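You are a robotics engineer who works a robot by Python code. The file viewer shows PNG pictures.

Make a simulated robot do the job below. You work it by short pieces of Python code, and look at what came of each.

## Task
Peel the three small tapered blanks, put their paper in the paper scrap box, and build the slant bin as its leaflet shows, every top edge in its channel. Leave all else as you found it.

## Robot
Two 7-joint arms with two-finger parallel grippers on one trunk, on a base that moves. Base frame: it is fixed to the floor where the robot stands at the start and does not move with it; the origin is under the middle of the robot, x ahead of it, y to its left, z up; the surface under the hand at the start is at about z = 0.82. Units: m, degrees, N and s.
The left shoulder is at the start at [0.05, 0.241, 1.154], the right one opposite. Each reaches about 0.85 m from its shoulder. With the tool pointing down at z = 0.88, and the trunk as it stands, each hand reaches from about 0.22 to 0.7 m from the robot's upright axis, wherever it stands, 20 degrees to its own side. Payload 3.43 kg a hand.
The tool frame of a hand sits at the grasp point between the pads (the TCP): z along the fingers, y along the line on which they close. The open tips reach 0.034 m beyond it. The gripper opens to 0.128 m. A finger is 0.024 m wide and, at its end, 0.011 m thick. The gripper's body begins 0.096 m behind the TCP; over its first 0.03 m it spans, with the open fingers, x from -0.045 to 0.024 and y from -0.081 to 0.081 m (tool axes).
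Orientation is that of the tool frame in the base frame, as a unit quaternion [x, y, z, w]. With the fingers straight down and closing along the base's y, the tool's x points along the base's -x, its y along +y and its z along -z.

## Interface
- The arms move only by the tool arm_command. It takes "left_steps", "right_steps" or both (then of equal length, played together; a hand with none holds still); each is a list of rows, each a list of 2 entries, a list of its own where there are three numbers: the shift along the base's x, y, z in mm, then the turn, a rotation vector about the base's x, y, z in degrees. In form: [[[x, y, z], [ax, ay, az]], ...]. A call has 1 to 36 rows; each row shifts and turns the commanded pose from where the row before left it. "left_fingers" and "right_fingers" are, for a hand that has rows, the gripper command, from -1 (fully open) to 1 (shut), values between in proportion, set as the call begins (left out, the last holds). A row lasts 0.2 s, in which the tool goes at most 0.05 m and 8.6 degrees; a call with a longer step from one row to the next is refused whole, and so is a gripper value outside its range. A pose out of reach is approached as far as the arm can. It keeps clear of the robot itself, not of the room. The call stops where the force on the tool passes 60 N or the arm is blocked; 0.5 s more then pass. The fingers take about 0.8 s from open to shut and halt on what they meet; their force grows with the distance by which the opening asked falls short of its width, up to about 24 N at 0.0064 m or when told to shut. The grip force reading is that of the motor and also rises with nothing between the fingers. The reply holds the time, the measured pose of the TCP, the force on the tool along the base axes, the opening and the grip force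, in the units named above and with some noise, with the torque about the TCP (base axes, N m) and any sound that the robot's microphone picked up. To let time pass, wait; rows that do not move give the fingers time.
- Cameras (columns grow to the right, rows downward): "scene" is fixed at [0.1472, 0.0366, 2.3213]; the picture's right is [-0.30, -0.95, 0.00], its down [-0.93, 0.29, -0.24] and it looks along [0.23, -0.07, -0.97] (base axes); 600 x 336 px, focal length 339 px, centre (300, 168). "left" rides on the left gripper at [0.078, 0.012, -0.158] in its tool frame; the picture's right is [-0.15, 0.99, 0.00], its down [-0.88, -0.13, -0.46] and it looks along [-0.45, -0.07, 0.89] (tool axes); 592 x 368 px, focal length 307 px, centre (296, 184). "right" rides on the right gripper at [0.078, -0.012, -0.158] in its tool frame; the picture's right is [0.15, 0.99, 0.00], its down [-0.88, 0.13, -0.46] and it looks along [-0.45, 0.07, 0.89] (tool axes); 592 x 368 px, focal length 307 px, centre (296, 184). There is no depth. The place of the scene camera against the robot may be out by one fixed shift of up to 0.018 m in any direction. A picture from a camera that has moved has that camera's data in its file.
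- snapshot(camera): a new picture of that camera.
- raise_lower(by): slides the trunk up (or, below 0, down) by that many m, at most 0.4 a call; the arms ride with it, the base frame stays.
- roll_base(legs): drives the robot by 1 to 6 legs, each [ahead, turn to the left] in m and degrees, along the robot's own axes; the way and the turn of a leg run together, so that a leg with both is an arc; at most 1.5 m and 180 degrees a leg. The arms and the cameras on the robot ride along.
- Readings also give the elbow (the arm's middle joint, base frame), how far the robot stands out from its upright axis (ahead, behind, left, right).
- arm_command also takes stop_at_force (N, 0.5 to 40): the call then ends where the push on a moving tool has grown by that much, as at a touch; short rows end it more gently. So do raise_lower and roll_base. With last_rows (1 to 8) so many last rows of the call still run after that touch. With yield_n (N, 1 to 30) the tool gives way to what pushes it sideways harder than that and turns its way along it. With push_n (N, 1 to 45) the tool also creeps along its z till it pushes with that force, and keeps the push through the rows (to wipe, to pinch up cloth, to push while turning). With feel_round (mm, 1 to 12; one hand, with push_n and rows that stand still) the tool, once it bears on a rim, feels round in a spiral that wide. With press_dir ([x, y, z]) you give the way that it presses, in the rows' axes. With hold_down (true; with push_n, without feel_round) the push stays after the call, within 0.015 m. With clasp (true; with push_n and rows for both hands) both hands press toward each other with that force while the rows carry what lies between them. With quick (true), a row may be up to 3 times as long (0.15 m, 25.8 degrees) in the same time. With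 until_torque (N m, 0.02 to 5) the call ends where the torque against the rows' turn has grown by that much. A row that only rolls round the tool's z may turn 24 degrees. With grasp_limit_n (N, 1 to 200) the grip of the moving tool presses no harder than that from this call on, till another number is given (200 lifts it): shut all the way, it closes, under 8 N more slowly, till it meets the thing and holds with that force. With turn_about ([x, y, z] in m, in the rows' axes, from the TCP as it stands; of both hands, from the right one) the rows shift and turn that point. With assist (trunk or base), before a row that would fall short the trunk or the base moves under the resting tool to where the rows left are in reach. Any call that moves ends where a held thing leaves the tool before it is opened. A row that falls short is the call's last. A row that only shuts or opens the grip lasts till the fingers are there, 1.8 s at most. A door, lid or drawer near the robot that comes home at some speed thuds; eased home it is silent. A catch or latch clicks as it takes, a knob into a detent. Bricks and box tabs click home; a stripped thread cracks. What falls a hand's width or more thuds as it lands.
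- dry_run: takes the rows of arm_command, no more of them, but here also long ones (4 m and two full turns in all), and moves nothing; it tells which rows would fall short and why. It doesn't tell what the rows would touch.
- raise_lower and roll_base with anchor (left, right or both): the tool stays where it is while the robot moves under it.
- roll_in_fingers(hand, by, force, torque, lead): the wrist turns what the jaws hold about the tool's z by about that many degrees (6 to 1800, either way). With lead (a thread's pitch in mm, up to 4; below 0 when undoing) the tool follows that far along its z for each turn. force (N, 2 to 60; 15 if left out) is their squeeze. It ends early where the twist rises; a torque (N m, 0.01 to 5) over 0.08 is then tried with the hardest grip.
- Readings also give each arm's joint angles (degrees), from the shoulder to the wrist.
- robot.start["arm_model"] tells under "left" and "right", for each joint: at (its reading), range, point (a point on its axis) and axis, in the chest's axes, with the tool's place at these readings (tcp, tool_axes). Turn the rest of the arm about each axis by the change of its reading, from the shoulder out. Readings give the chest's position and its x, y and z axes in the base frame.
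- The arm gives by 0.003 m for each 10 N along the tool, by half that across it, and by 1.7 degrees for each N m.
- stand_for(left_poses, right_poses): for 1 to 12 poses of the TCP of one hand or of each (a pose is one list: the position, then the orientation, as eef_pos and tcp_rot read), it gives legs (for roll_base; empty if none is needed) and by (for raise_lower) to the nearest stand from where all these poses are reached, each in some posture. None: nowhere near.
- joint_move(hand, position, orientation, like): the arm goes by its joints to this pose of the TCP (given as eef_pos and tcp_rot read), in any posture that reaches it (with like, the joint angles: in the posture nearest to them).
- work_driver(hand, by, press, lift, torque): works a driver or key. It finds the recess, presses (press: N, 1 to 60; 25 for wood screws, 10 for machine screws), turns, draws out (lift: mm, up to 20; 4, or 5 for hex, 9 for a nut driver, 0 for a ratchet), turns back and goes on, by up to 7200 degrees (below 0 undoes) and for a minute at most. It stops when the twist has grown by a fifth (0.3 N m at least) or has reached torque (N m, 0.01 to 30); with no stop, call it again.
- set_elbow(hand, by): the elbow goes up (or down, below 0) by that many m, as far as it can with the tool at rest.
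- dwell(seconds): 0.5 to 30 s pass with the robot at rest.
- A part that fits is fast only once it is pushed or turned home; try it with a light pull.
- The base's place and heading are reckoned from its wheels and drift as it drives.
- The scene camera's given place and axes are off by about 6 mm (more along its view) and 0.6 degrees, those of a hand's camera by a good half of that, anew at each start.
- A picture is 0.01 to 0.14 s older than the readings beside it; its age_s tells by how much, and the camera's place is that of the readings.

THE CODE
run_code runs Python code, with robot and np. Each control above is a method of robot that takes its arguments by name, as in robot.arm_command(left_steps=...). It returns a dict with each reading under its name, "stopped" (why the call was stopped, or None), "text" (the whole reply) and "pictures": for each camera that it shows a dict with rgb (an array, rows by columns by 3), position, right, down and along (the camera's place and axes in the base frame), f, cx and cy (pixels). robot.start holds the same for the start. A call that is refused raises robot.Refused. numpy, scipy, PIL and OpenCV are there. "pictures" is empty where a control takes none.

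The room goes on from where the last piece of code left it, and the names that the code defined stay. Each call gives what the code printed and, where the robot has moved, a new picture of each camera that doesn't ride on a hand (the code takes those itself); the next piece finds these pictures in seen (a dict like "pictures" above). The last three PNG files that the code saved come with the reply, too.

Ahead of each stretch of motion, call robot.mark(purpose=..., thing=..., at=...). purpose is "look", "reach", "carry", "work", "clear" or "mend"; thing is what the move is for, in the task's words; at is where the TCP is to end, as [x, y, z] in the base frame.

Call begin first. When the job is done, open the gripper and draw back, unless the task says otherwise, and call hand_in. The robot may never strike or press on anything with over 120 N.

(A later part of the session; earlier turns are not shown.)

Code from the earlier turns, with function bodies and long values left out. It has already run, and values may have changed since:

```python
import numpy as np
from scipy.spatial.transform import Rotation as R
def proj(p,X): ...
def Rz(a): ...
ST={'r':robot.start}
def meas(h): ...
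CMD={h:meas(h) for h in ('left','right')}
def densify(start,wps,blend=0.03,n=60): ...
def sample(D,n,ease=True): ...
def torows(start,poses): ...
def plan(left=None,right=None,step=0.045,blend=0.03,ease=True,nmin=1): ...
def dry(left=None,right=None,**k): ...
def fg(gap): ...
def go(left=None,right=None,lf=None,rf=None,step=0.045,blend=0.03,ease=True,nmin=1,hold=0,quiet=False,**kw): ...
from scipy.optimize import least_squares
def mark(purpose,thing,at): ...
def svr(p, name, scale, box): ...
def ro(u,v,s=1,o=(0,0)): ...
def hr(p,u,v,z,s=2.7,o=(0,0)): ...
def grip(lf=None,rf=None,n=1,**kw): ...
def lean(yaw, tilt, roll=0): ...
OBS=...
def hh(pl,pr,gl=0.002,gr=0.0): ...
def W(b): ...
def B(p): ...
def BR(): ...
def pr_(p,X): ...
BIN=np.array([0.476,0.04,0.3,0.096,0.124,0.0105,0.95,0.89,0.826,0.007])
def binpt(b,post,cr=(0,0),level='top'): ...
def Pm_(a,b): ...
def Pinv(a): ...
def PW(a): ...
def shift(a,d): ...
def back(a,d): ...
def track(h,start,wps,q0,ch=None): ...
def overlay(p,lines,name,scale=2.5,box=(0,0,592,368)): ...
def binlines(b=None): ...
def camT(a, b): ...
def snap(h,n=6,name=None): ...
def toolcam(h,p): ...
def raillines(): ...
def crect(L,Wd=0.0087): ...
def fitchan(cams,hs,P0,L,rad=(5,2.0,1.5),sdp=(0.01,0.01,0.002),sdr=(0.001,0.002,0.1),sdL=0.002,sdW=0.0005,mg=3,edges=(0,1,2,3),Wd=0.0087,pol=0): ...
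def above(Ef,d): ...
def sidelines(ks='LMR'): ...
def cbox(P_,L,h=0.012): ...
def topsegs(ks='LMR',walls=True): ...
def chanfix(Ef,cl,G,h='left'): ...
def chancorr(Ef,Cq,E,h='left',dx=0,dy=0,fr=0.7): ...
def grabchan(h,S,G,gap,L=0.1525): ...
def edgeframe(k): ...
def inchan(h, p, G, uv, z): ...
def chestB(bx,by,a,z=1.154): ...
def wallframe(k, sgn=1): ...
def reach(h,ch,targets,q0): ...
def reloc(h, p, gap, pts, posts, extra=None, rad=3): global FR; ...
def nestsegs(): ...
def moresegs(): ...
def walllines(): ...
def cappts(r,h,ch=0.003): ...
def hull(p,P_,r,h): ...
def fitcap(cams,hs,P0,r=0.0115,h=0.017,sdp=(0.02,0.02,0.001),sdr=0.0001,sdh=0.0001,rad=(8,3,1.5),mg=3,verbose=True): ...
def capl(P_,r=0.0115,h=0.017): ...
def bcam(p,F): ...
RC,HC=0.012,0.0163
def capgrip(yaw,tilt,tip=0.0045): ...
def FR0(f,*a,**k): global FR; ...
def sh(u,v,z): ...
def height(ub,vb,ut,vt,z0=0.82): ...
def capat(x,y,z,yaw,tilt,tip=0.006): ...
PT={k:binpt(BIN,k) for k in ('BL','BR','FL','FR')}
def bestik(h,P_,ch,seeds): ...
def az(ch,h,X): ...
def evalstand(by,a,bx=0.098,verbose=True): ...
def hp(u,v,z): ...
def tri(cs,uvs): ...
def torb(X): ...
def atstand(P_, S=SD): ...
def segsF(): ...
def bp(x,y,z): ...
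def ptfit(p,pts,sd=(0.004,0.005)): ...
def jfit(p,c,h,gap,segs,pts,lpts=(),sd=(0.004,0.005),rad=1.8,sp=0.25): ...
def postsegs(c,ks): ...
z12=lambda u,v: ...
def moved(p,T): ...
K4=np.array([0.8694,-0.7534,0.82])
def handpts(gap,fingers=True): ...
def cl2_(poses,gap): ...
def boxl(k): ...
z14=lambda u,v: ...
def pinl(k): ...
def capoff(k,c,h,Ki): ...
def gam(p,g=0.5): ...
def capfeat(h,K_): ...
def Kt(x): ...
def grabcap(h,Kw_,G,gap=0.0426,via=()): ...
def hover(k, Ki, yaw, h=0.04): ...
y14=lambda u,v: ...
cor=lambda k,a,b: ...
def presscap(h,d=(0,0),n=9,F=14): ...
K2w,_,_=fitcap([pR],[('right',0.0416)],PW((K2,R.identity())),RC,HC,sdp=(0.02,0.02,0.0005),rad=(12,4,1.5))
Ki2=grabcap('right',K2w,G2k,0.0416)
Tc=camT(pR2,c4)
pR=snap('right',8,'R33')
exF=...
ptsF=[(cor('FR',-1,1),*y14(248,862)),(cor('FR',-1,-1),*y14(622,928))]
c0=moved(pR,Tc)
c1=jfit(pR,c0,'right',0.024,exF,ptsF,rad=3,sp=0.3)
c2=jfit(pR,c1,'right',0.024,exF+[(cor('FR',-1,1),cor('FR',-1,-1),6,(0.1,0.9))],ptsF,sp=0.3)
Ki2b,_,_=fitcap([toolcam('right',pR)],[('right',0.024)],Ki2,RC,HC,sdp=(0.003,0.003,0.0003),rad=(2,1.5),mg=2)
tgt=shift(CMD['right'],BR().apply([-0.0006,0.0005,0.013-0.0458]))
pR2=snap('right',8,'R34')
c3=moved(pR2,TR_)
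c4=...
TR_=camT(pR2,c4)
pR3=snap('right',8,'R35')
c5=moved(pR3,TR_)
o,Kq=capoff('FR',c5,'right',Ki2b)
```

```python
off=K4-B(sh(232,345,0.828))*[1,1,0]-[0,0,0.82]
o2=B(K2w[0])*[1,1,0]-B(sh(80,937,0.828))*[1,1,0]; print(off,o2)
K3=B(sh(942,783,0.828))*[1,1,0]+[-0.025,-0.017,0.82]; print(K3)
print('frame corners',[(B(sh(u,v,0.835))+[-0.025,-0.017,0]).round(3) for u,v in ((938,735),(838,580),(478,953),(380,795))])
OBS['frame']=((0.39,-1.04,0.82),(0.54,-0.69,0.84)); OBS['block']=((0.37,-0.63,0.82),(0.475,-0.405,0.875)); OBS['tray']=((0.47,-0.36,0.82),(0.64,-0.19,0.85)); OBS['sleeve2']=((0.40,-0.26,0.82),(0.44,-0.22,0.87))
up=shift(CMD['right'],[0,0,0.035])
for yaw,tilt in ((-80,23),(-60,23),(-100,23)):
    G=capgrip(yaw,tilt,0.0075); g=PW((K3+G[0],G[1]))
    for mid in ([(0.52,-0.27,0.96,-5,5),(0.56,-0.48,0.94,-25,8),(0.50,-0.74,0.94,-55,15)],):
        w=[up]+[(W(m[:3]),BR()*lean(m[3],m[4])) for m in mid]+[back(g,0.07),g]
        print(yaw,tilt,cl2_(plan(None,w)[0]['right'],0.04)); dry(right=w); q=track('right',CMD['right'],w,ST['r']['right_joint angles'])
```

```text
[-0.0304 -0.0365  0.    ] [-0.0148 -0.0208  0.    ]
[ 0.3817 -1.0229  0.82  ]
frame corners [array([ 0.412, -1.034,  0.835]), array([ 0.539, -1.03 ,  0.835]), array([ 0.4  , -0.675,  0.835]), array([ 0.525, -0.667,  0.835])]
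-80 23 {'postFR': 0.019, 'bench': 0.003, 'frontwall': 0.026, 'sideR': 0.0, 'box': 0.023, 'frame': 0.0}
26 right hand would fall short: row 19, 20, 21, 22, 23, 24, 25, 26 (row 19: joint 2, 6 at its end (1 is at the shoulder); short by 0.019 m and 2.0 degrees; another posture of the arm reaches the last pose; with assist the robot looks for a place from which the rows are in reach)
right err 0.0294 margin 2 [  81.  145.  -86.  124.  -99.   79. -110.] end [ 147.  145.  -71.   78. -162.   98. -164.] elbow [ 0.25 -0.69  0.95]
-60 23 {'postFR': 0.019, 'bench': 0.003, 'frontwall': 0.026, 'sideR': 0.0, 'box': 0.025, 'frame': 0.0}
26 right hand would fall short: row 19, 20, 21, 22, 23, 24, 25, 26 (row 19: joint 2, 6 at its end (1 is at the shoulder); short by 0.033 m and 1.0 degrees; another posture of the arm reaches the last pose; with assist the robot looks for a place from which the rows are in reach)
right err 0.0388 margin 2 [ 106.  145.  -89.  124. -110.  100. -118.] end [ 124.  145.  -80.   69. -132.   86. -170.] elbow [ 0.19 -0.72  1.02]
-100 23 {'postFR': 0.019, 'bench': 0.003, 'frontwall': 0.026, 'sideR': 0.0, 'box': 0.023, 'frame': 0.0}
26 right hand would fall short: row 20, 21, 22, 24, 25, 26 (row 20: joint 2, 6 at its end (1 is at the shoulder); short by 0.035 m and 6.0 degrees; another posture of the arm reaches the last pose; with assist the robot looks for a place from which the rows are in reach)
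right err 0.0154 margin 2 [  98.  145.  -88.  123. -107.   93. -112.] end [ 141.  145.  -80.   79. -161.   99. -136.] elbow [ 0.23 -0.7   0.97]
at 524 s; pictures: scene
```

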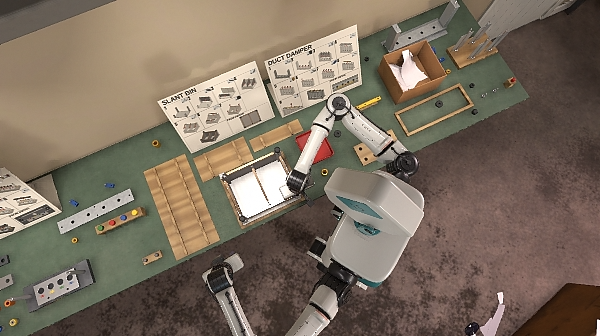

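```python
OBS['frame']=((0.409,-1.036,0.82),(0.54,-0.67,0.837))
for yaw,tilt in ((-135,23),(-145,23),(-155,23)):
    G=capgrip(yaw,tilt,0.0075); g=PW((K3+G[0],G[1]))
    for mid in ([(0.51,-0.27,0.97,-40,5),(0.55,-0.48,0.955,-80,8),(0.49,-0.74,0.95,-115,15)],):
        w=[up]+[(W(m[:3]),BR()*lean(m[3],m[4])) for m in mid]+[shift(back(g,0.03),[0,0,0.04]),g]
        print(yaw,tilt,cl2_(plan(None,w)[0]['right'],0.038)); dry(right=w); q=track('right',CMD['right'],w,ST['r']['right_joint angles'])
```

```text
-135 23 {'postFR': 0.019, 'bench': 0.003, 'frontwall': 0.026, 'sideR': 0.0, 'box': 0.03, 'frame': 0.0}
26 every row is in reach
right err 0.0000 margin 8 [ 56. 139. -85. 105. -85.  76. -58.] end [  60.  124. -115.   62.  -73.   61.  -77.] elbow [ 0.28 -0.75  1.22]
-145 23 {'postFR': 0.019, 'bench': 0.003, 'frontwall': 0.026, 'sideR': 0.0, 'box': 0.025, 'frame': 0.001}
26 every row is in reach
right err 0.0000 margin 9 [ 57. 138. -83. 107. -85.  78. -54.] end [  61.  120. -117.   55.  -69.   65.  -73.] elbow [ 0.3  -0.75  1.21]
-155 23 {'postFR': 0.018, 'bench': 0.003, 'frontwall': 0.026, 'sideR': 0.0, 'box': 0.027, 'frame': 0.002}
27 every row is in reach
right err 0.0000 margin 9 [ 57. 138. -82. 108. -84.  79. -51.] end [  65.  115. -121.   45.  -64.   71.  -69.] elbow [ 0.32 -0.75  1.19]
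at 524 s; pictures: scene
```

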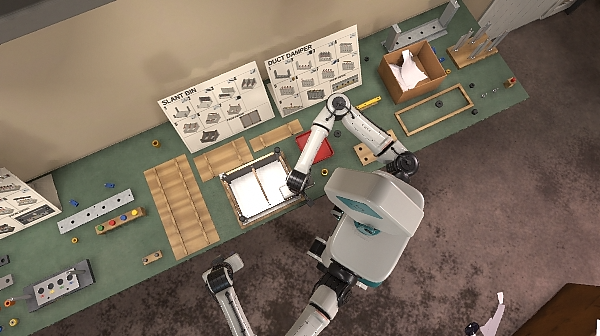

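```python
G3k=capgrip(-147,23,0.0075); g=PW((K3+G3k[0],G3k[1])); hov3=shift(back(g,0.03),[0,0,0.035])
mid=[(0.51,-0.27,0.97,-40,5),(0.55,-0.48,0.955,-80,8),(0.485,-0.74,0.95,-118,15)]
w=[up]+[(W(m[:3]),BR()*lean(m[3],m[4])) for m in mid]+[hov3]
hvB=hover('BL',Pinv(G3k),56)
mid2=[(0.485,-0.74,0.96,-105,15),(0.57,-0.48,0.97,-50,12),(0.58,-0.22,1.04,5,18),(0.56,0.02,1.05,40,23)]
w2=[hov3]+[(W(m[:3]),BR()*lean(m[3],m[4])) for m in mid2]+[hvB,shift(hvB,[0,0,-0.045])]
dry(right=w+[g]+w2); q=track('right',CMD['right'],w+[g],ST['r']['right_joint angles']); track('right',g,w2,q)
D=sample(densify(g,w2[:-1],0.03),60,False); print(cl2_(D,0.024))
print(min(hh(CMD['left'],p,0.042,0.024) for p in D))
```

```text
34 every row is in reach
right err 0.0000 margin 9 [ 57. 138. -83. 107. -84.  78. -51.] end [  62.  119. -117.   53.  -67.   66.  -72.] elbow [ 0.31 -0.75  1.21]
right err 0.1971 margin 2 [-45. 145.  57. 113. -77.  73. -91.] end [ -64.  145.   67.  106.  -90.   44. -132.] elbow [ 0.55 -0.46  1.26]
{'postBL': 0.036, 'bench': 0.025, 'box': 0.029, 'frame': 0.008}
0.204
at 524 s; pictures: scene
```

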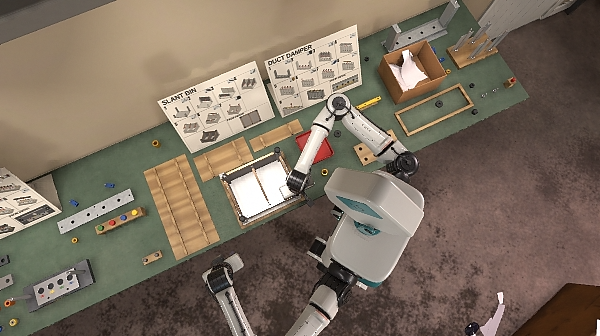

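```python
mark('clear','cap',up[0])
r=grip(rf=fg(0.038),n=1)
mark('reach','cap',g[0])
r=go(right=w)
pR=snap('right',8,'R36')
K3w,_,_=fitcap([pR],[('right',0.038)],PW((K3,R.identity())),RC,HC,sdp=(0.02,0.02,0.0005),rad=(14,4,1.5)); print(B(K3w[0]))
overlay(pR,capl(K3w,RC,HC)+boxl('frame')[:1],'R.png',2.5)
```

```text
t 525.0 stopped: None
right [0.3863, -0.0369, 0.9325] [-0.056, 0.998, -0.003, 0.001] F [-0.3, -0.9, 1.1] T [0.04, -0.01, -0.02] gap 0.0377 gf 0.0 q [97.3, 14.3, -93.9, 111.0, -84.1, 85.8, -51.5]
right joints allow a turn about the tool's z of: [270.0, -120.0]
t 531.2 stopped: None
right [0.5158, -0.9501, 0.9213] [0.924, 0.329, -0.187, 0.064] F [-0.4, -1.1, 0.9] T [0.01, 0.01, 0.01] gap 0.0377 gf 0.1 q [78.4, 125.8, -96.6, 55.4, -96.7, 88.4, -70.3]
right joints allow a turn about the tool's z of: [250.0, -100.0]
d [-8.9 -0.2  0.1] r 0.0121 h 0.0163 n [11] mad 0.32
[ 0.3728 -1.0222  0.8201]
at 531 s; pictures: scene, R.png
```

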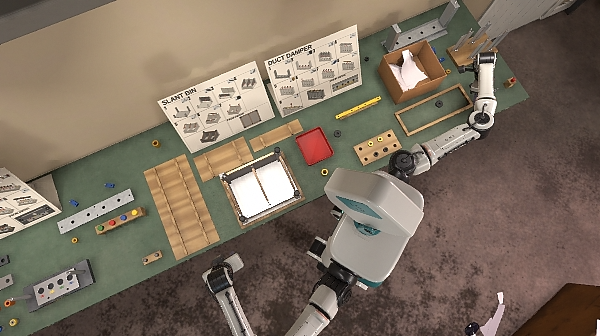

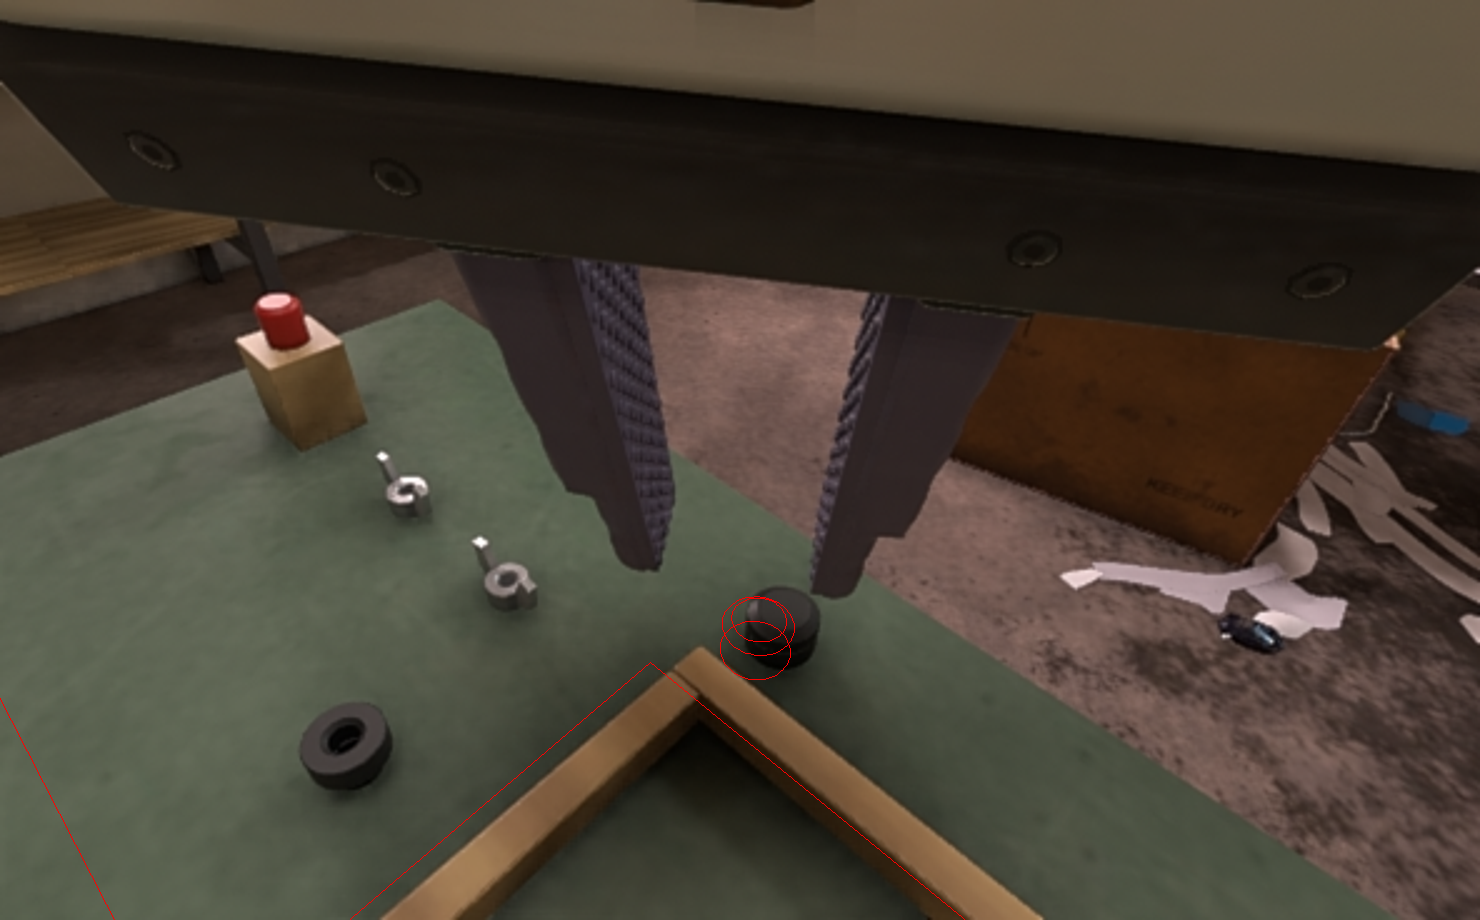

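```python
k0=hr(pR,781,630,0.828,2.5)*[1,1,0]+[0,0,0.82]
K3w,_,_=fitcap([pR],[('right',0.038)],PW((k0,R.identity())),RC,HC,sdp=(0.02,0.02,0.0005),rad=(4,2,1.5)); K3b=B(K3w[0]); print(K3b)
overlay(gam(pR,0.7),capl(K3w,RC,HC),'R.png',8,(240,215,350,315))
for z in (0.828,0.832,0.836,0.84): print(z,'outer',(hr(pR,700,647,z,2.5)-K3b).round(4),(hr(pR,1042,918,z,2.5)-K3b).round(4),'inner top',(hr(pR,699,697,z,2.5)-K3b).round(4))
print('inner bottom',(hr(pR,699,728,0.82,2.5)-K3b).round(4))
```

```text
d [-1.8 -1.3  0.2] r 0.0124 h 0.0163 n [43] mad 0.1
[ 0.3636 -1.0187  0.8202]
0.828 outer [ 0.0257 -0.0142  0.0078] [0.0274 0.1056 0.0078] inner top [ 0.0397 -0.0017  0.0078]
0.832 outer [ 0.028  -0.0123  0.0118] [0.0296 0.1053 0.0118] inner top [ 0.0416 -0.0001  0.0118]
0.836 outer [ 0.0302 -0.0104  0.0158] [0.0318 0.1049 0.0158] inner top [0.0436 0.0016 0.0158]
0.84 outer [ 0.0325 -0.0085  0.0198] [0.034  0.1045 0.0198] inner top [0.0456 0.0033 0.0198]
inner bottom [ 0.0437  0.0024 -0.0002]
at 531 s; pictures: R.png
```

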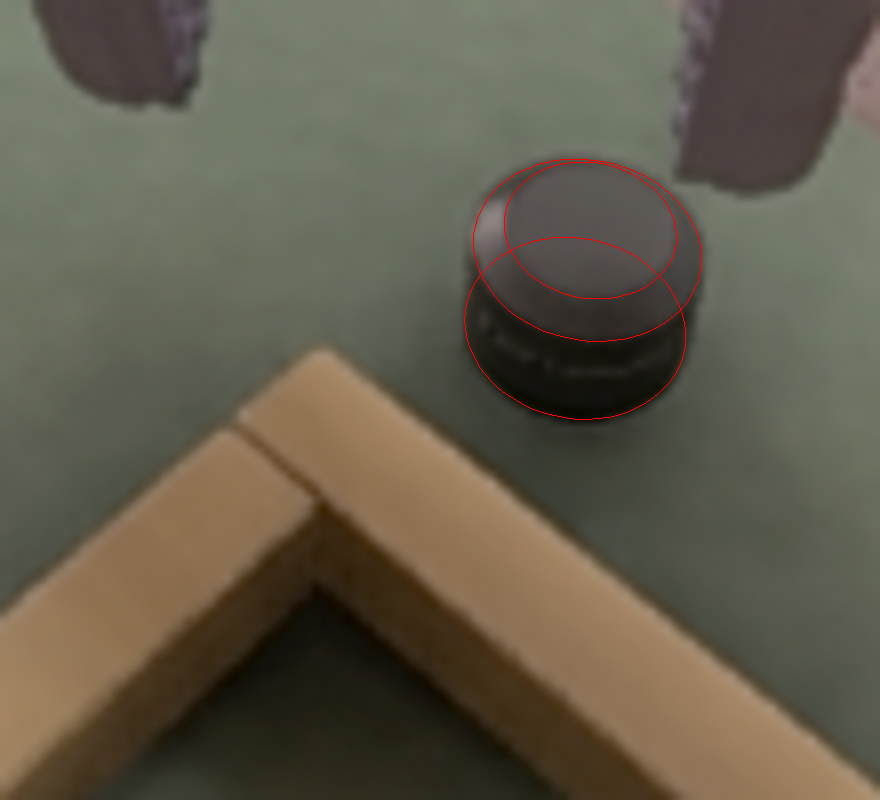

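```python
OBS['frame']=((K3b[0]+0.030,K3b[1]-0.0106,0.82),(0.53,-0.67,0.8365))
for yaw in (-147,-153,-159):
    G=capgrip(yaw,23,0.0075); g=PW((K3b*[1,1,0]+[0,0,0.8203]+G[0],G[1])); w=[shift(g,[0,0,0.03]),g]
    print(yaw,cl2_(sample(densify(CMD['right'],w,0.01),20,False),0.038)); dry(right=w,step=0.02); track('right',CMD['right'],w,ST['r']['right_joint angles'])
print((CMD['right'][0]-meas('right')[0])*1000)
```

```text
-147 {'bench': 0.003, 'box': 0.039, 'frame': 0.003}
5 every row is in reach
right err 0.0000 margin 18 [  79.  129. -105.   59.  -94.   81.  -69.] end [  81.  128. -110.   58.  -93.   78.  -69.] elbow [ 0.25 -0.76  1.17]
-153 {'bench': 0.003, 'box': 0.039, 'frame': 0.005}
5 every row is in reach
right err 0.0000 margin 20 [  79.  127. -101.   55.  -95.   86.  -68.] end [  83.  125. -111.   53.  -92.   80.  -66.] elbow [ 0.26 -0.76  1.16]
-159 {'bench': 0.003, 'frame': 0.007}
6 every row is in reach
right err 0.0000 margin 21 [  78.  126. -100.   54.  -94.   87.  -68.] end [  83.  122. -113.   47.  -89.   82.  -63.] elbow [ 0.28 -0.76  1.16]
[-1.2688  0.1379  0.1123]
at 531 s; pictures: scene
```

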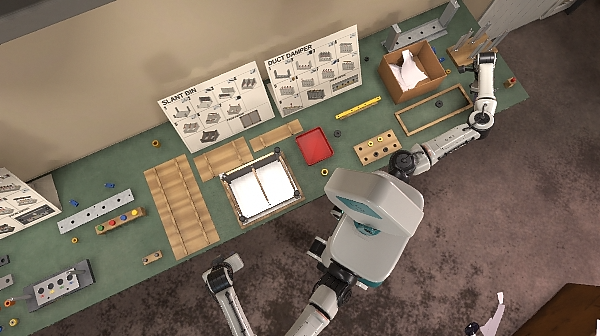

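```python
G=capgrip(-160,23,0.0078); G3k=(G[0]+Rz(-160).apply([0.003,0,0]),G[1]); g=PW((K3b*[1,1,0]+[0,0,0.8203]+G3k[0],G3k[1]))
print(cl2_([g,shift(g,[0,0,0.005]),shift(g,[0,0,0.01])],0.038))
CMD['right']=(meas('right')[0]*0.6+CMD['right'][0]*0.4,CMD['right'][1])
mark('reach','cap',g[0])
r=go(right=[shift(g,[0,0,0.025])],step=0.025,quiet=True)
Ki3=grabcap('right',K3w,G3k,0.038)
```

```text
{'bench': 0.003, 'frame': 0.01}
cmd-meas [-0.4 -1.5 -0. ]
t 534.5 stopped: None
right [0.4849, -0.9609, 0.8591] [0.955, 0.222, -0.193, 0.04] F [-0.2, -0.1, -0.2] T [-0.01, 0.03, 0.03] gap 0.0377 gf 0.1 q [92.7, 123.2, -110.9, 44.8, -98.4, 85.8, -63.8]
right joints allow a turn about the tool's z of: [240.0, -100.0]
d [ 1.3 -1.1 -0.3] r 0.0124 h 0.0164 n [41] mad 0.11
offset [ 0.8833  1.4578 -0.1969]
t 535.3 stopped: None
right [0.4848, -0.961, 0.8591] [0.955, 0.222, -0.193, 0.042] F [-0.5, 0.0, 0.8] T [0.0, 0.02, -0.03] gap 0.024 gf 24.1 q [92.7, 123.2, -110.9, 44.8, -98.4, 85.8, -63.8]
right joints allow a turn about the tool's z of: [240.0, -100.0]
d [ 0.1  1.  -0.1] r 0.0125 h 0.0163 n [19] mad 0.12
offset [ 1.3116  0.5683 -0.1447]
at 535 s; pictures: scene, R.png
```

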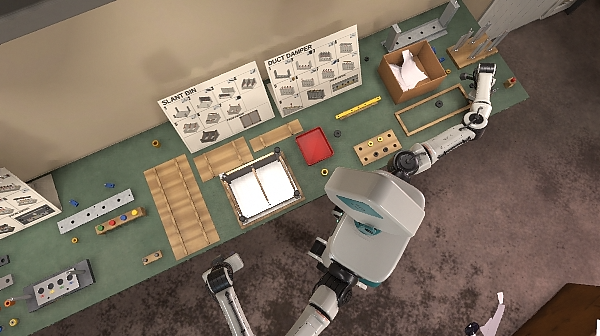

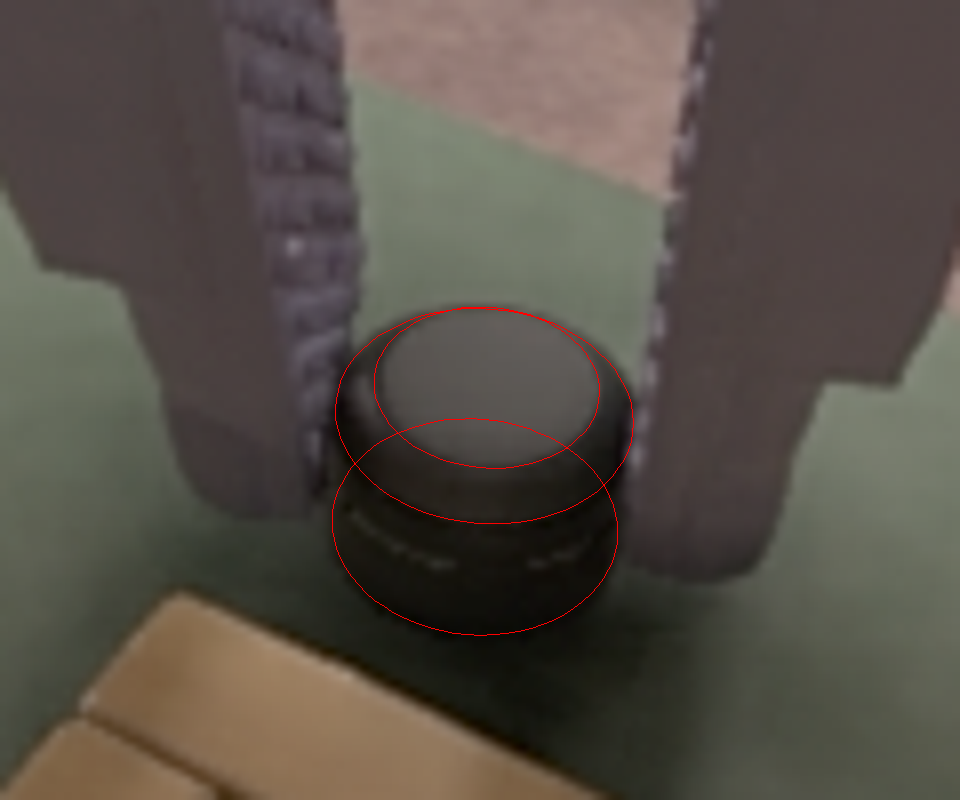

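```python
g=CMD['right']; hvB=hover('BL',Ki3,56,0.04); p_=Pm_(Pinv(Tc),hvB); hvB=(np.array([p_[0][0],p_[0][1],hvB[0][2]]),hvB[1]); print(B(hvB[0]))
mid2=[(0.485,-0.76,0.94,-118,15),(0.56,-0.52,0.94,-65,10),(0.575,-0.33,0.97,-20,12),(0.56,-0.16,1.04,15,18),(0.555,0.03,1.05,42,23)]
w2=[shift(g,[0,0,0.05])]+[(W(m[:3]),BR()*lean(m[3],m[4])) for m in mid2]+[hvB]
Pz,n=plan(None,w2); print(n,cl2_(sample(densify(g,w2,0.03),80,False),0.024))
rows=torows(g,Pz['right']); print(robot.dry_run(right_steps=rows[:36])['text'])
dry(right=w2+[shift(hvB,[0,0,-0.045])])
track('right',g,w2+[shift(hvB,[0,0,-0.045])],ST['r']['right_joint angles'])
```

```text
[0.5681 0.1509 1.0337]
33 {'postBL': 0.036, 'bench': 0.021, 'box': 0.031, 'frame': 0.017, 'block': 0.039}
every row is in reach
34 every row is in reach
right err 0.0000 margin 4 [  54.   72.  -43.  131. -100.  111.  -65.] end [  97.  -10.  -95.   43.  -92.   71. -149.] elbow [ 0.47 -0.22  1.2 ]
at 535 s; pictures: scene
```

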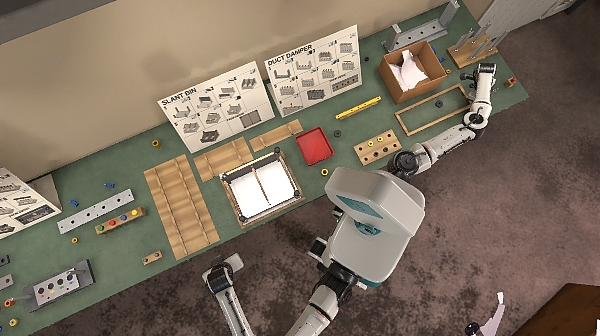

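```python
mark('carry','cap',hvB[0])
r=go(right=w2,hold=1)
pR=snap('right',8,'R37')
overlay(pR,binlines(BIN)+walllines()+sidelines(),'R.png',2.5); svr(gam(pR,0.7),'L.png',14,(262,198,332,282))
```

```text
t 542.4 stopped: None
right [0.5486, 0.2234, 1.0332] [-0.505, 0.84, 0.098, 0.171] F [-0.7, -0.3, -0.6] T [0.02, -0.01, 0.0] gap 0.024 gf 23.8 q [97.4, -13.0, -83.4, 37.9, -100.4, 78.8, -151.7]
right joints allow a turn about the tool's z of: [330.0, -20.0]
at 542 s; pictures: scene, R.png, L.png
```

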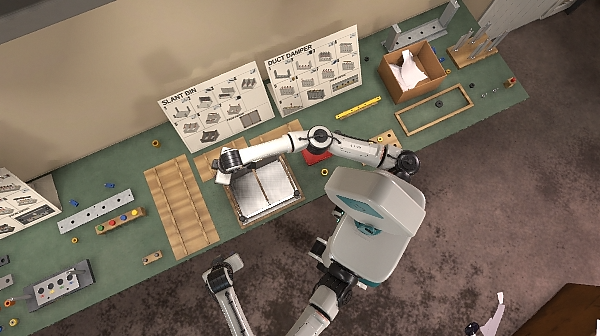

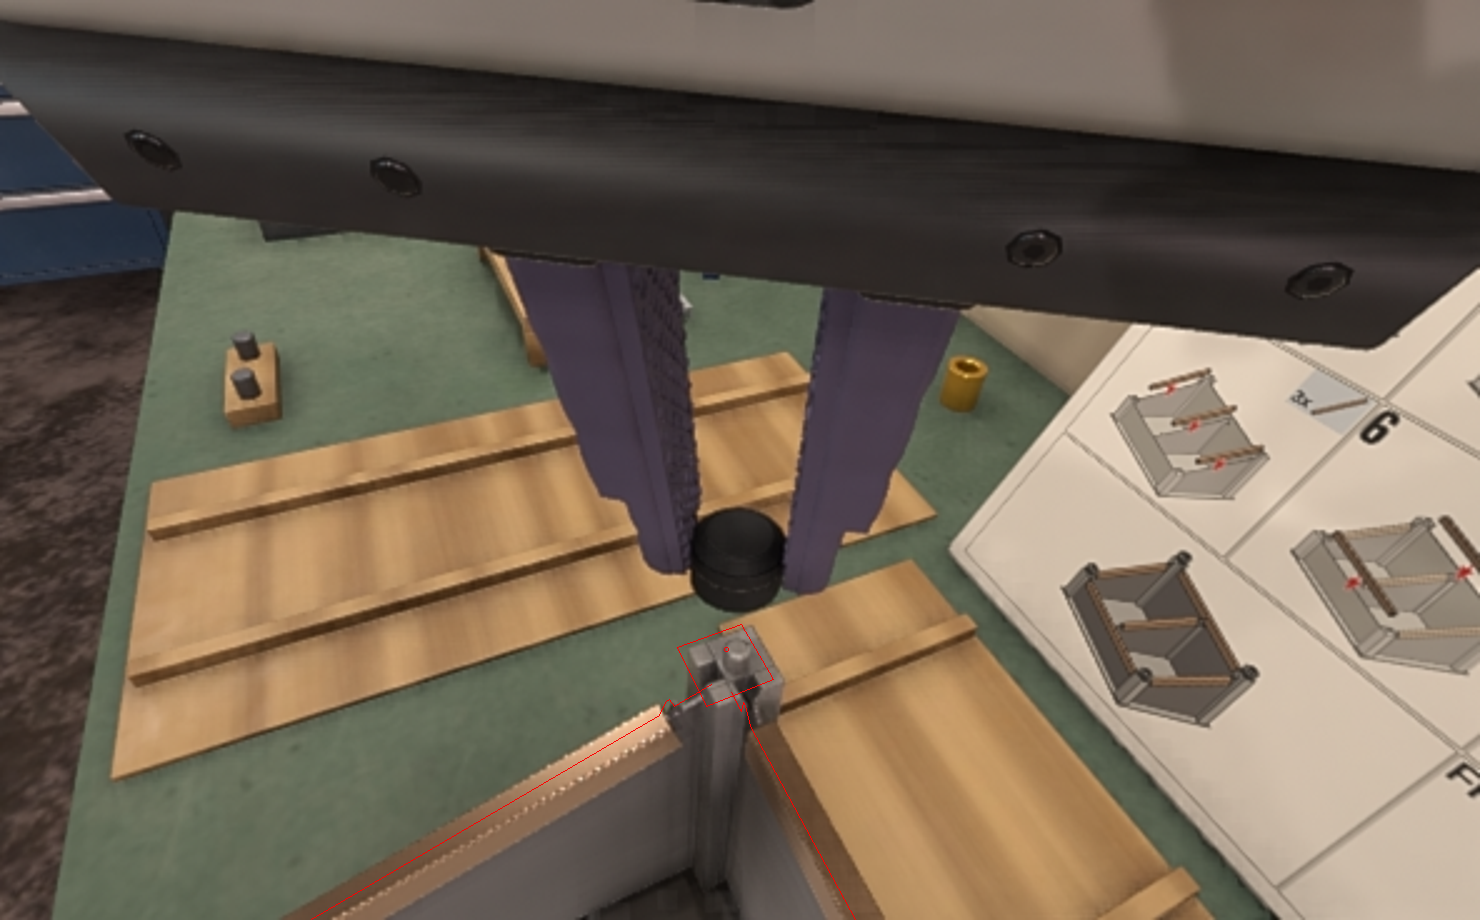

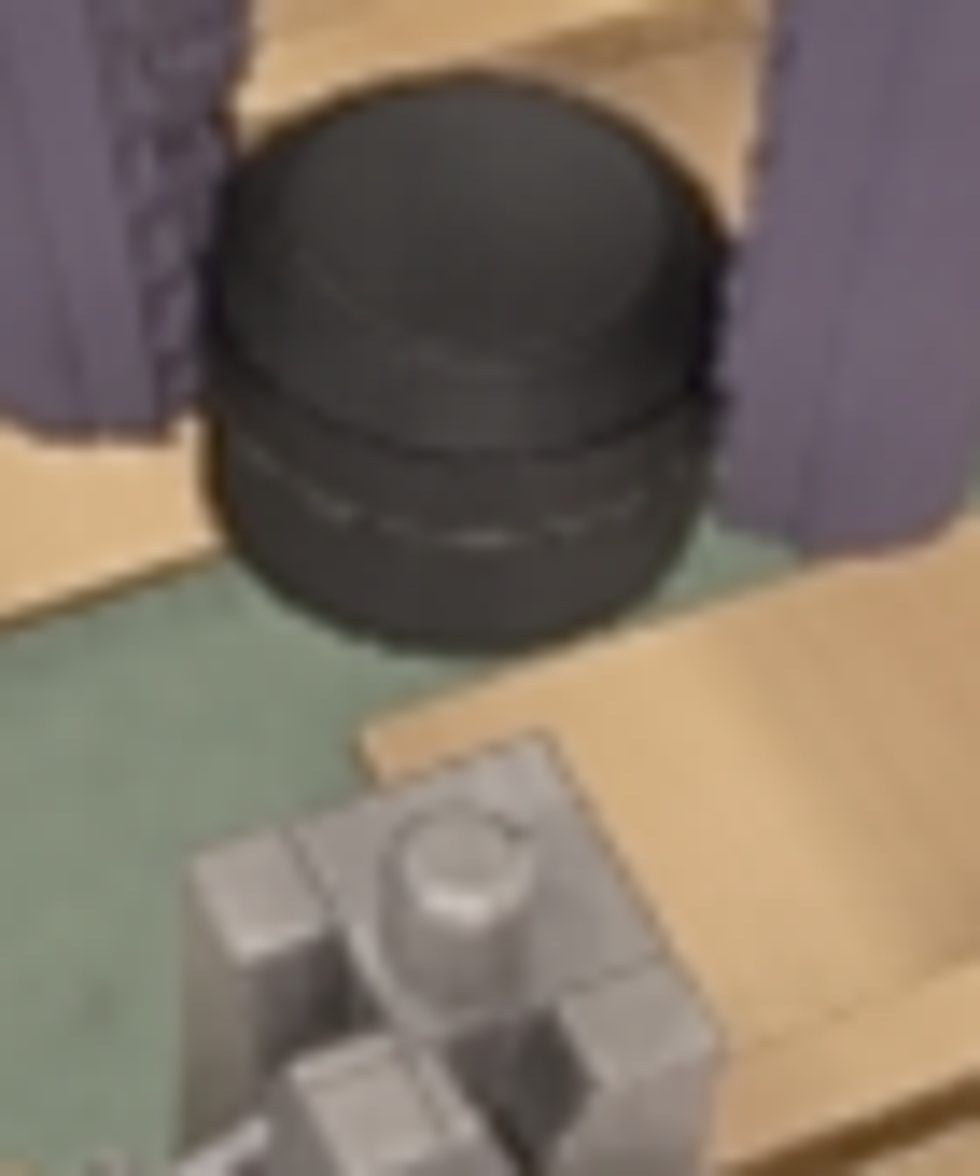

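```python
x14=lambda u,v:(262+u/14,198+v/14)
ptsL=[(cor('BL',-1,1),*x14(185,860)),(cor('BL',1,1),*x14(545,728)),(cor('BL',1,-1),*x14(722,1035))]
c0=ptfit(pR,ptsL+[(W(binpt(BIN,'BL',(-1,-1),'bot')),712/2.5,888/2.5)],sd=(0.003,0.004))
exK=[(bp(0.03,0.124,0.825),bp(0.08,0.124,0.825),10,(0.05,0.95)),(bp(0.0941,0.08,0.825),bp(0.0941,0.112,0.825),6,(0.05,0.95)),(cor('BL',-1,1),cor('BL',1,1),6,(0.1,0.9)),(cor('BL',1,1),cor('BL',1,-1),6,(0.1,0.9))]
c1=jfit(pR,c0,'right',0.024,exK,ptsL,rad=2.5,sp=0.4,sd=(0.003,0.004))
Ki3b,_,_=fitcap([toolcam('right',pR)],[('right',0.024)],Ki3,RC,HC,sdp=(0.003,0.003,0.0003),rad=(2,1.5),mg=2)
for c in (pR,c0,c1): o,Kq=capoff('BL',c,'right',Ki3b); print(Rz(-56).apply(o)*1000)
overlay(c1,binlines(BIN)+walllines()+sidelines()+[np.array([a,b]) for a,b,_,_ in exK]+[np.array([cor('BL',-1,-1),W(binpt(BIN,'BL',(-1,-1),'bot'))])],'R.png',6,(180,230,380,368)); overlay(gam(c1,0.7),binlines(BIN)+pinl('BL')+capl(Kq,RC,HC),'L.png',14,(262,198,332,288))
print((CMD['right'][0]-meas('right')[0])*1000)
```

```text
pt shift [-1.9 -0.2  1.4] [0.02 0.36 0.49] [-0.5 -0.  -0.1 -0.1 -0.7  0.2  1.8  0. ]
shift [-2.5  0.6  0.4] [-0.    0.17  0.21] [0.1, 0.2, 0.1, -0.2] [[-0.2, 0.0], [0.1, -0.1], [-0.5, 0.1]] []
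d [ 0.2 -0.1 -0.1] r 0.0124 h 0.0164 n [27] mad 0.12
cap bottom from post top, mm [ 0.7 -0.8 40.1] lean deg [-0.08  0.4 ]
[-0.2803 -1.0415 40.1135]
cap bottom from post top, mm [-2.6 -0.1 41.3] lean deg [0.47 0.14]
[-1.57    2.0696 41.3494]
cap bottom from post top, mm [-2.3  0.4 40.5] lean deg [0.16 0.28]
[-0.9593  2.1429 40.4681]
[ 1.3138 -2.0116  0.4831]
at 542 s; pictures: R.png, L.png
```

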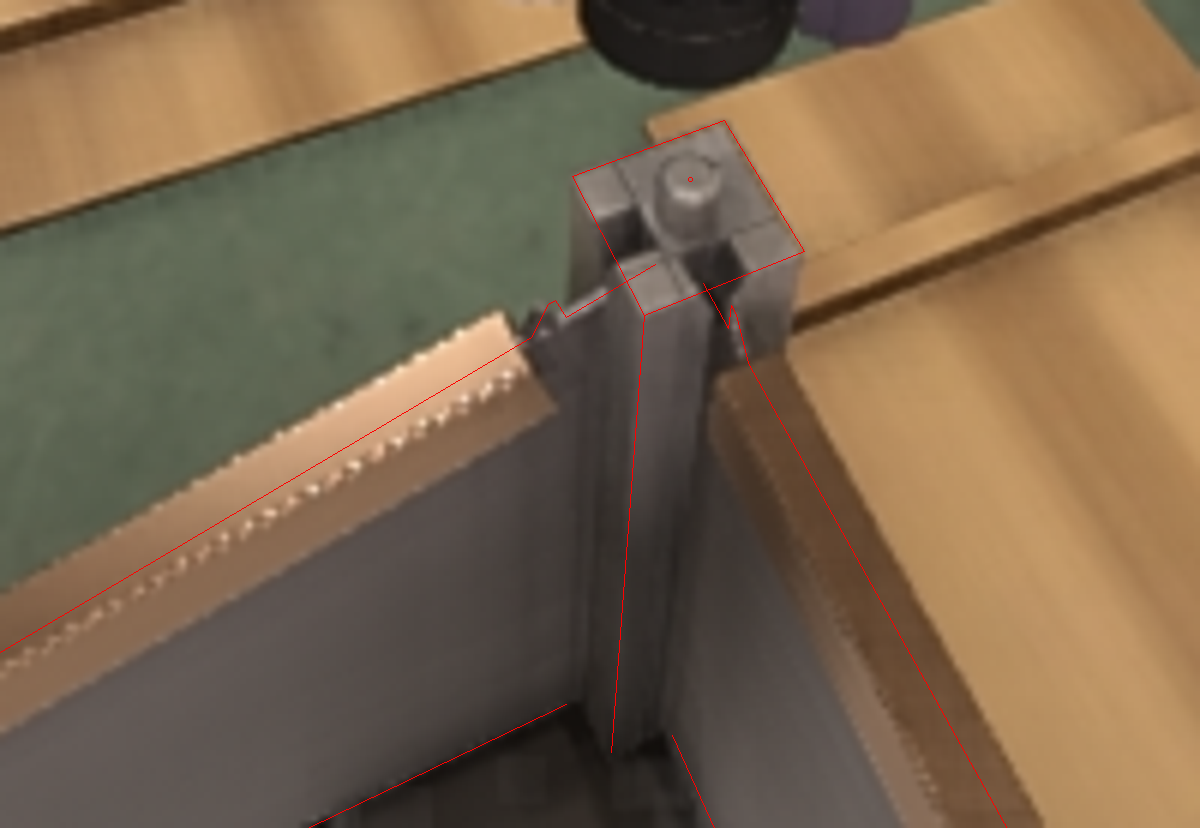

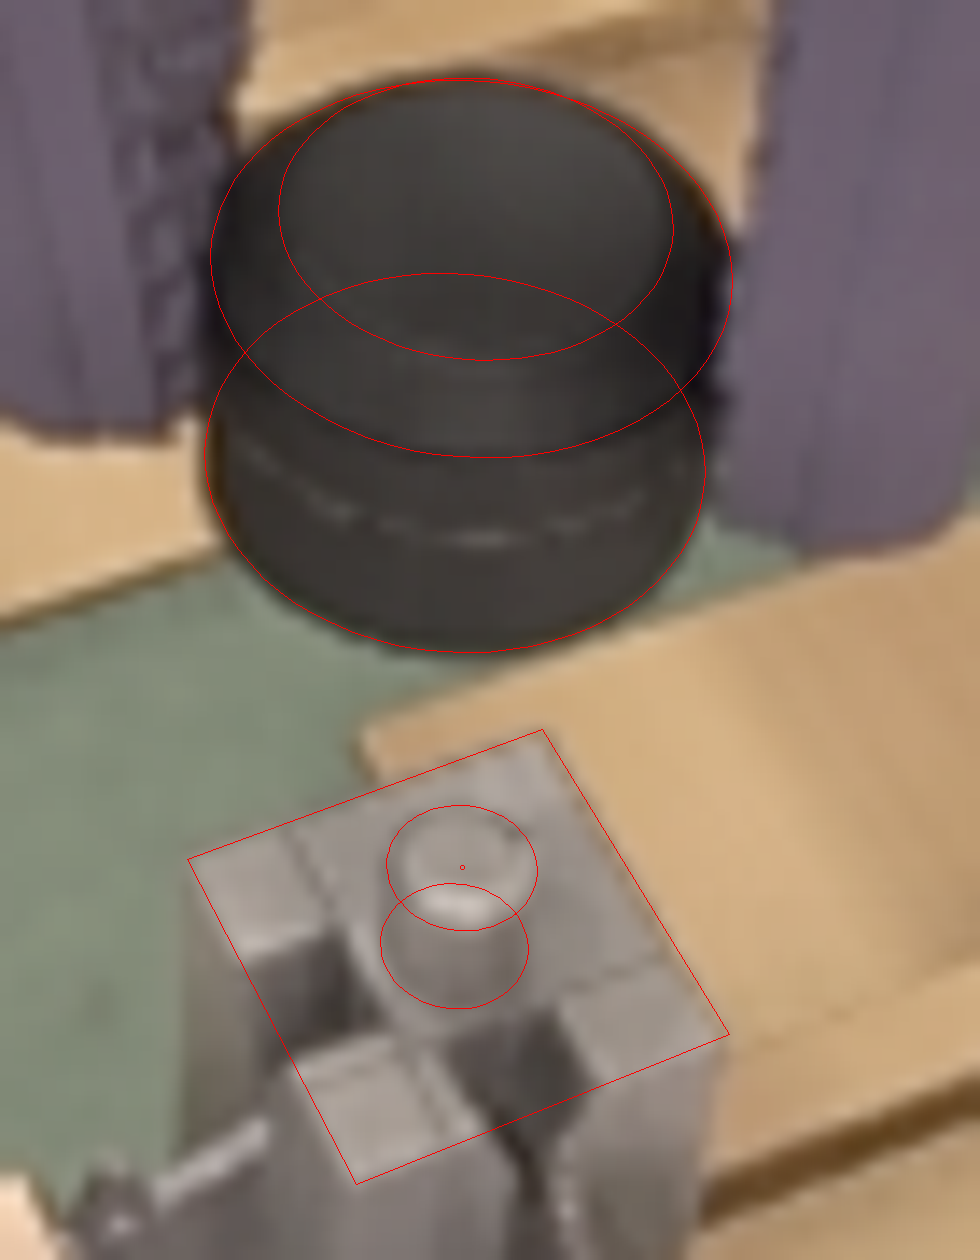

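```python
TR_=camT(pR,c1)
tgt=shift(CMD['right'],BR().apply([0.0024,-0.0003,0.013-0.0407]))
mark('work','cap',tgt[0]-[0,0,0.013])
r=go(right=[tgt],step=0.012)
pR2=snap('right',8,'R38'); c3=moved(pR2,TR_); capoff('BL',c3,'right',Ki3b)
overlay(gam(c3,0.7),binlines(BIN),'L.png',14,(262,198,332,282)); svr(gam(pR2,0.7),'R.png',14,(262,198,332,282))
print((CMD['right'][0]-meas('right')[0])*1000)
```

```text
t 543.9 stopped: None
right [0.552, 0.2228, 1.0059] [-0.505, 0.84, 0.099, 0.17] F [-0.1, -0.1, -0.6] T [0.01, -0.04, 0.03] gap 0.024 gf 23.9 q [94.7, -11.7, -84.8, 40.1, -101.5, 76.5, -150.5]
right joints allow a turn about the tool's z of: [330.0, -20.0]
cap bottom from post top, mm [-0.9 -1.1 12.2] lean deg [0.16 0.27]
[ 0.3323 -1.4429  0.0831]
at 544 s; pictures: scene, L.png, R.png
```

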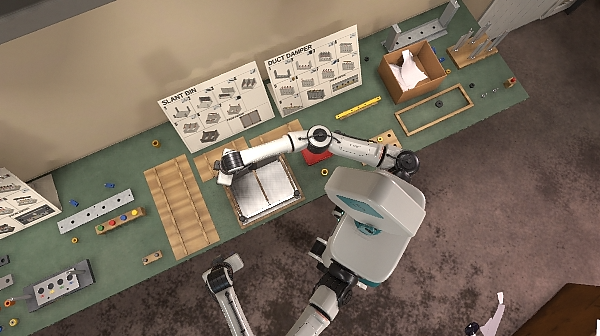

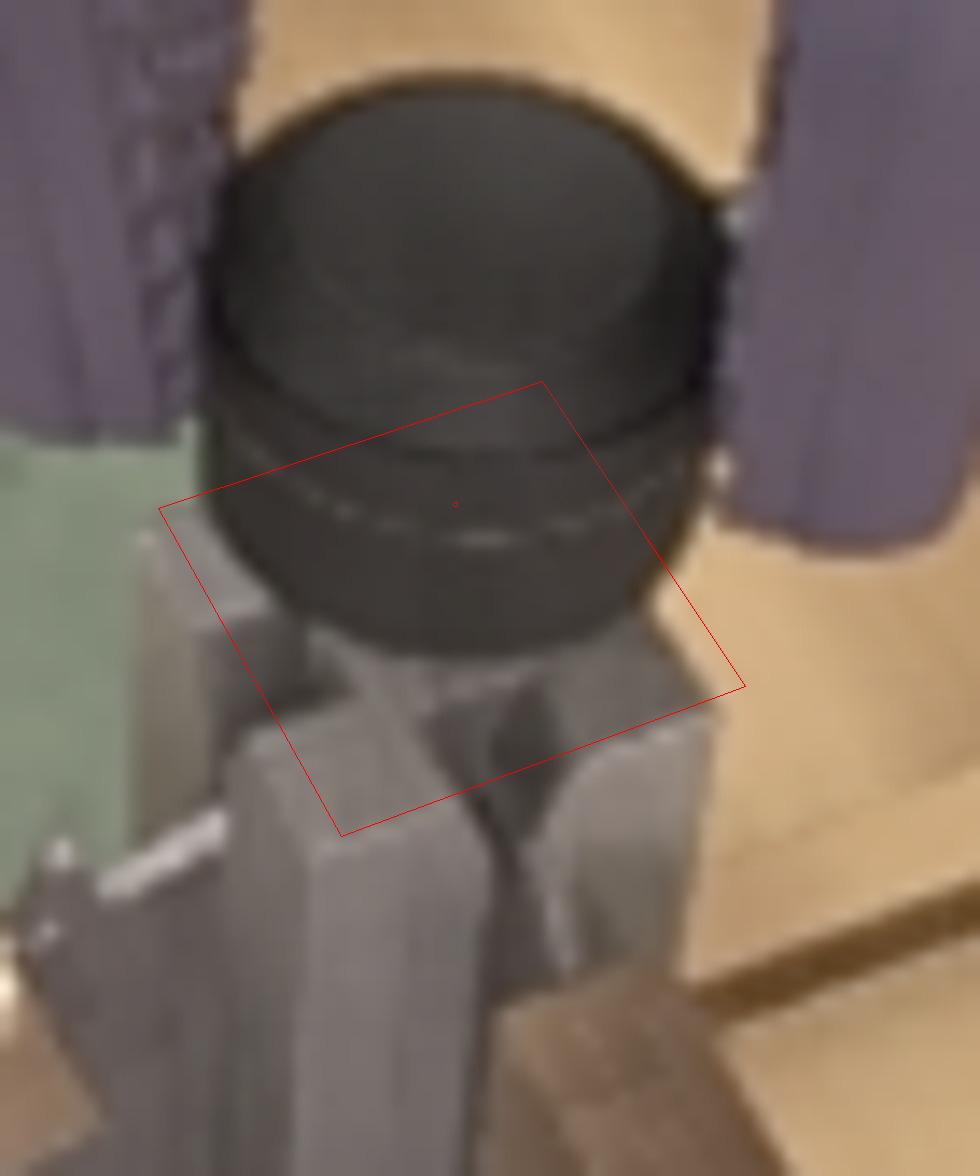

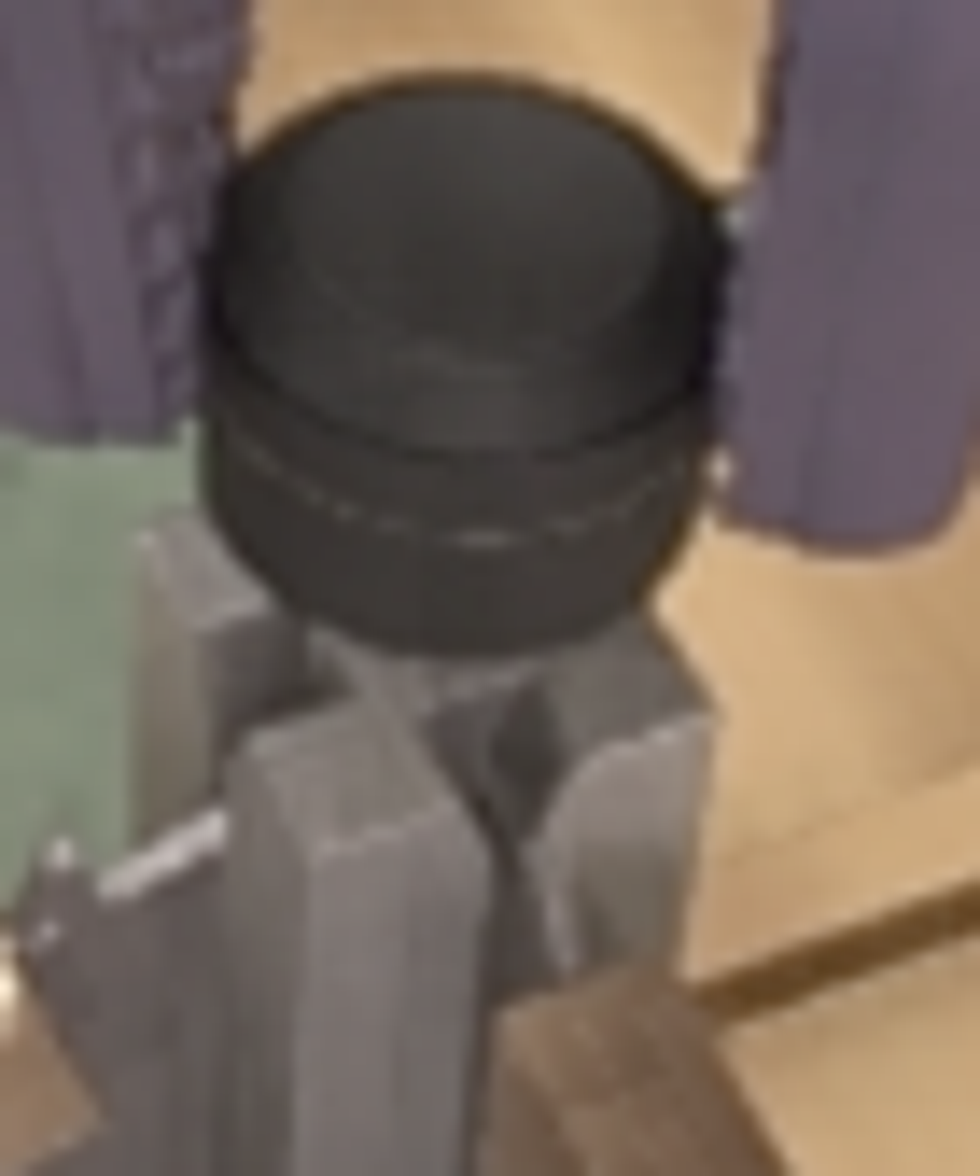

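```python
pts2=[(cor('BL',-1,1),*x14(137,537)),(cor('BL',-1,-1),*x14(318,858)),(cor('BL',1,-1),*x14(720,710))]
c4=jfit(pR2,c3,'right',0.024,exK[:2],pts2,rad=2.5,sp=0.3,sd=(0.003,0.004)); o,Kq=capoff('BL',c4,'right',Ki3b); print(Rz(-56).apply(o)*1000)
# same with the height held at what the move should give
X=np.array([a[0] for a in pts2]); uv=np.array([ro(a[1],a[2]) for a in pts2])
for hz in (0.0125,0.0132):
    dz=hz-capoff('BL',c3,'right',Ki3b)[0][2]
    s=least_squares(lambda x:(proj(dict(c3,position=c3['position']+[x[0],x[1],dz]),X)-uv).ravel(),np.zeros(2),x_scale=0.001)
    o,_=capoff('BL',dict(c3,position=c3['position']+[*s.x,dz]),'right',Ki3b); print(Rz(-56).apply(o)*1000,s.fun.round(1))
```

```text
shift [-2.1  0.3  2. ] [-0.1   0.05  0.07] [0.0] [[-0.0, 0.3], [0.0, -0.2], [-0.0, -0.1]] []
cap bottom from post top, mm [ 0.1 -1.5 14. ] lean deg [-0.05  0.26]
[-1.2005 -0.8963 14.0388]
cap bottom from post top, mm [-0.9 -1.1 12.2] lean deg [0.16 0.27]
cap bottom from post top, mm [ 0.7 -0.5 12.5] lean deg [0.16 0.27]
[ 0.0053 -0.842  12.5   ] [ 0.2  0.4  0.1 -0.3 -0.2 -0.1]
cap bottom from post top, mm [-0.9 -1.1 12.2] lean deg [0.16 0.27]
cap bottom from post top, mm [ 0.4 -0.9 13.2] lean deg [0.16 0.27]
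[-0.5382 -0.8857 13.2   ] [ 0.1  0.3  0.  -0.2 -0.1 -0.1]
at 544 s; pictures: none, as the robot has not moved
```

```python
TR_=camT(pR2,c4)
r=presscap('right',(-0.5,0.7))
pR3=snap('right',8,'R39'); c5=moved(pR3,TR_); o,Kq=capoff('BL',c5,'right',Ki3b)
overlay(gam(c5,0.7),capl(Kq,RC,HC),'L.png',14,(262,198,332,282))
```

```text
t 546.0 stopped: None
right [0.5513, 0.2218, 0.994] [-0.505, 0.839, 0.101, 0.175] F [1.1, 1.3, 12.1] T [0.13, -0.05, 0.01] gap 0.024 gf 24.5 q [93.4, -11.1, -85.7, 41.6, -102.5, 74.9, -149.3]
right joints allow a turn about the tool's z of: [330.0, -20.0]
heard: snap
cap bottom from post top, mm [ 0.8 -1.6  1.3] lean deg [-0.51 -0.18]
at 546 s; pictures: scene, L.png
```

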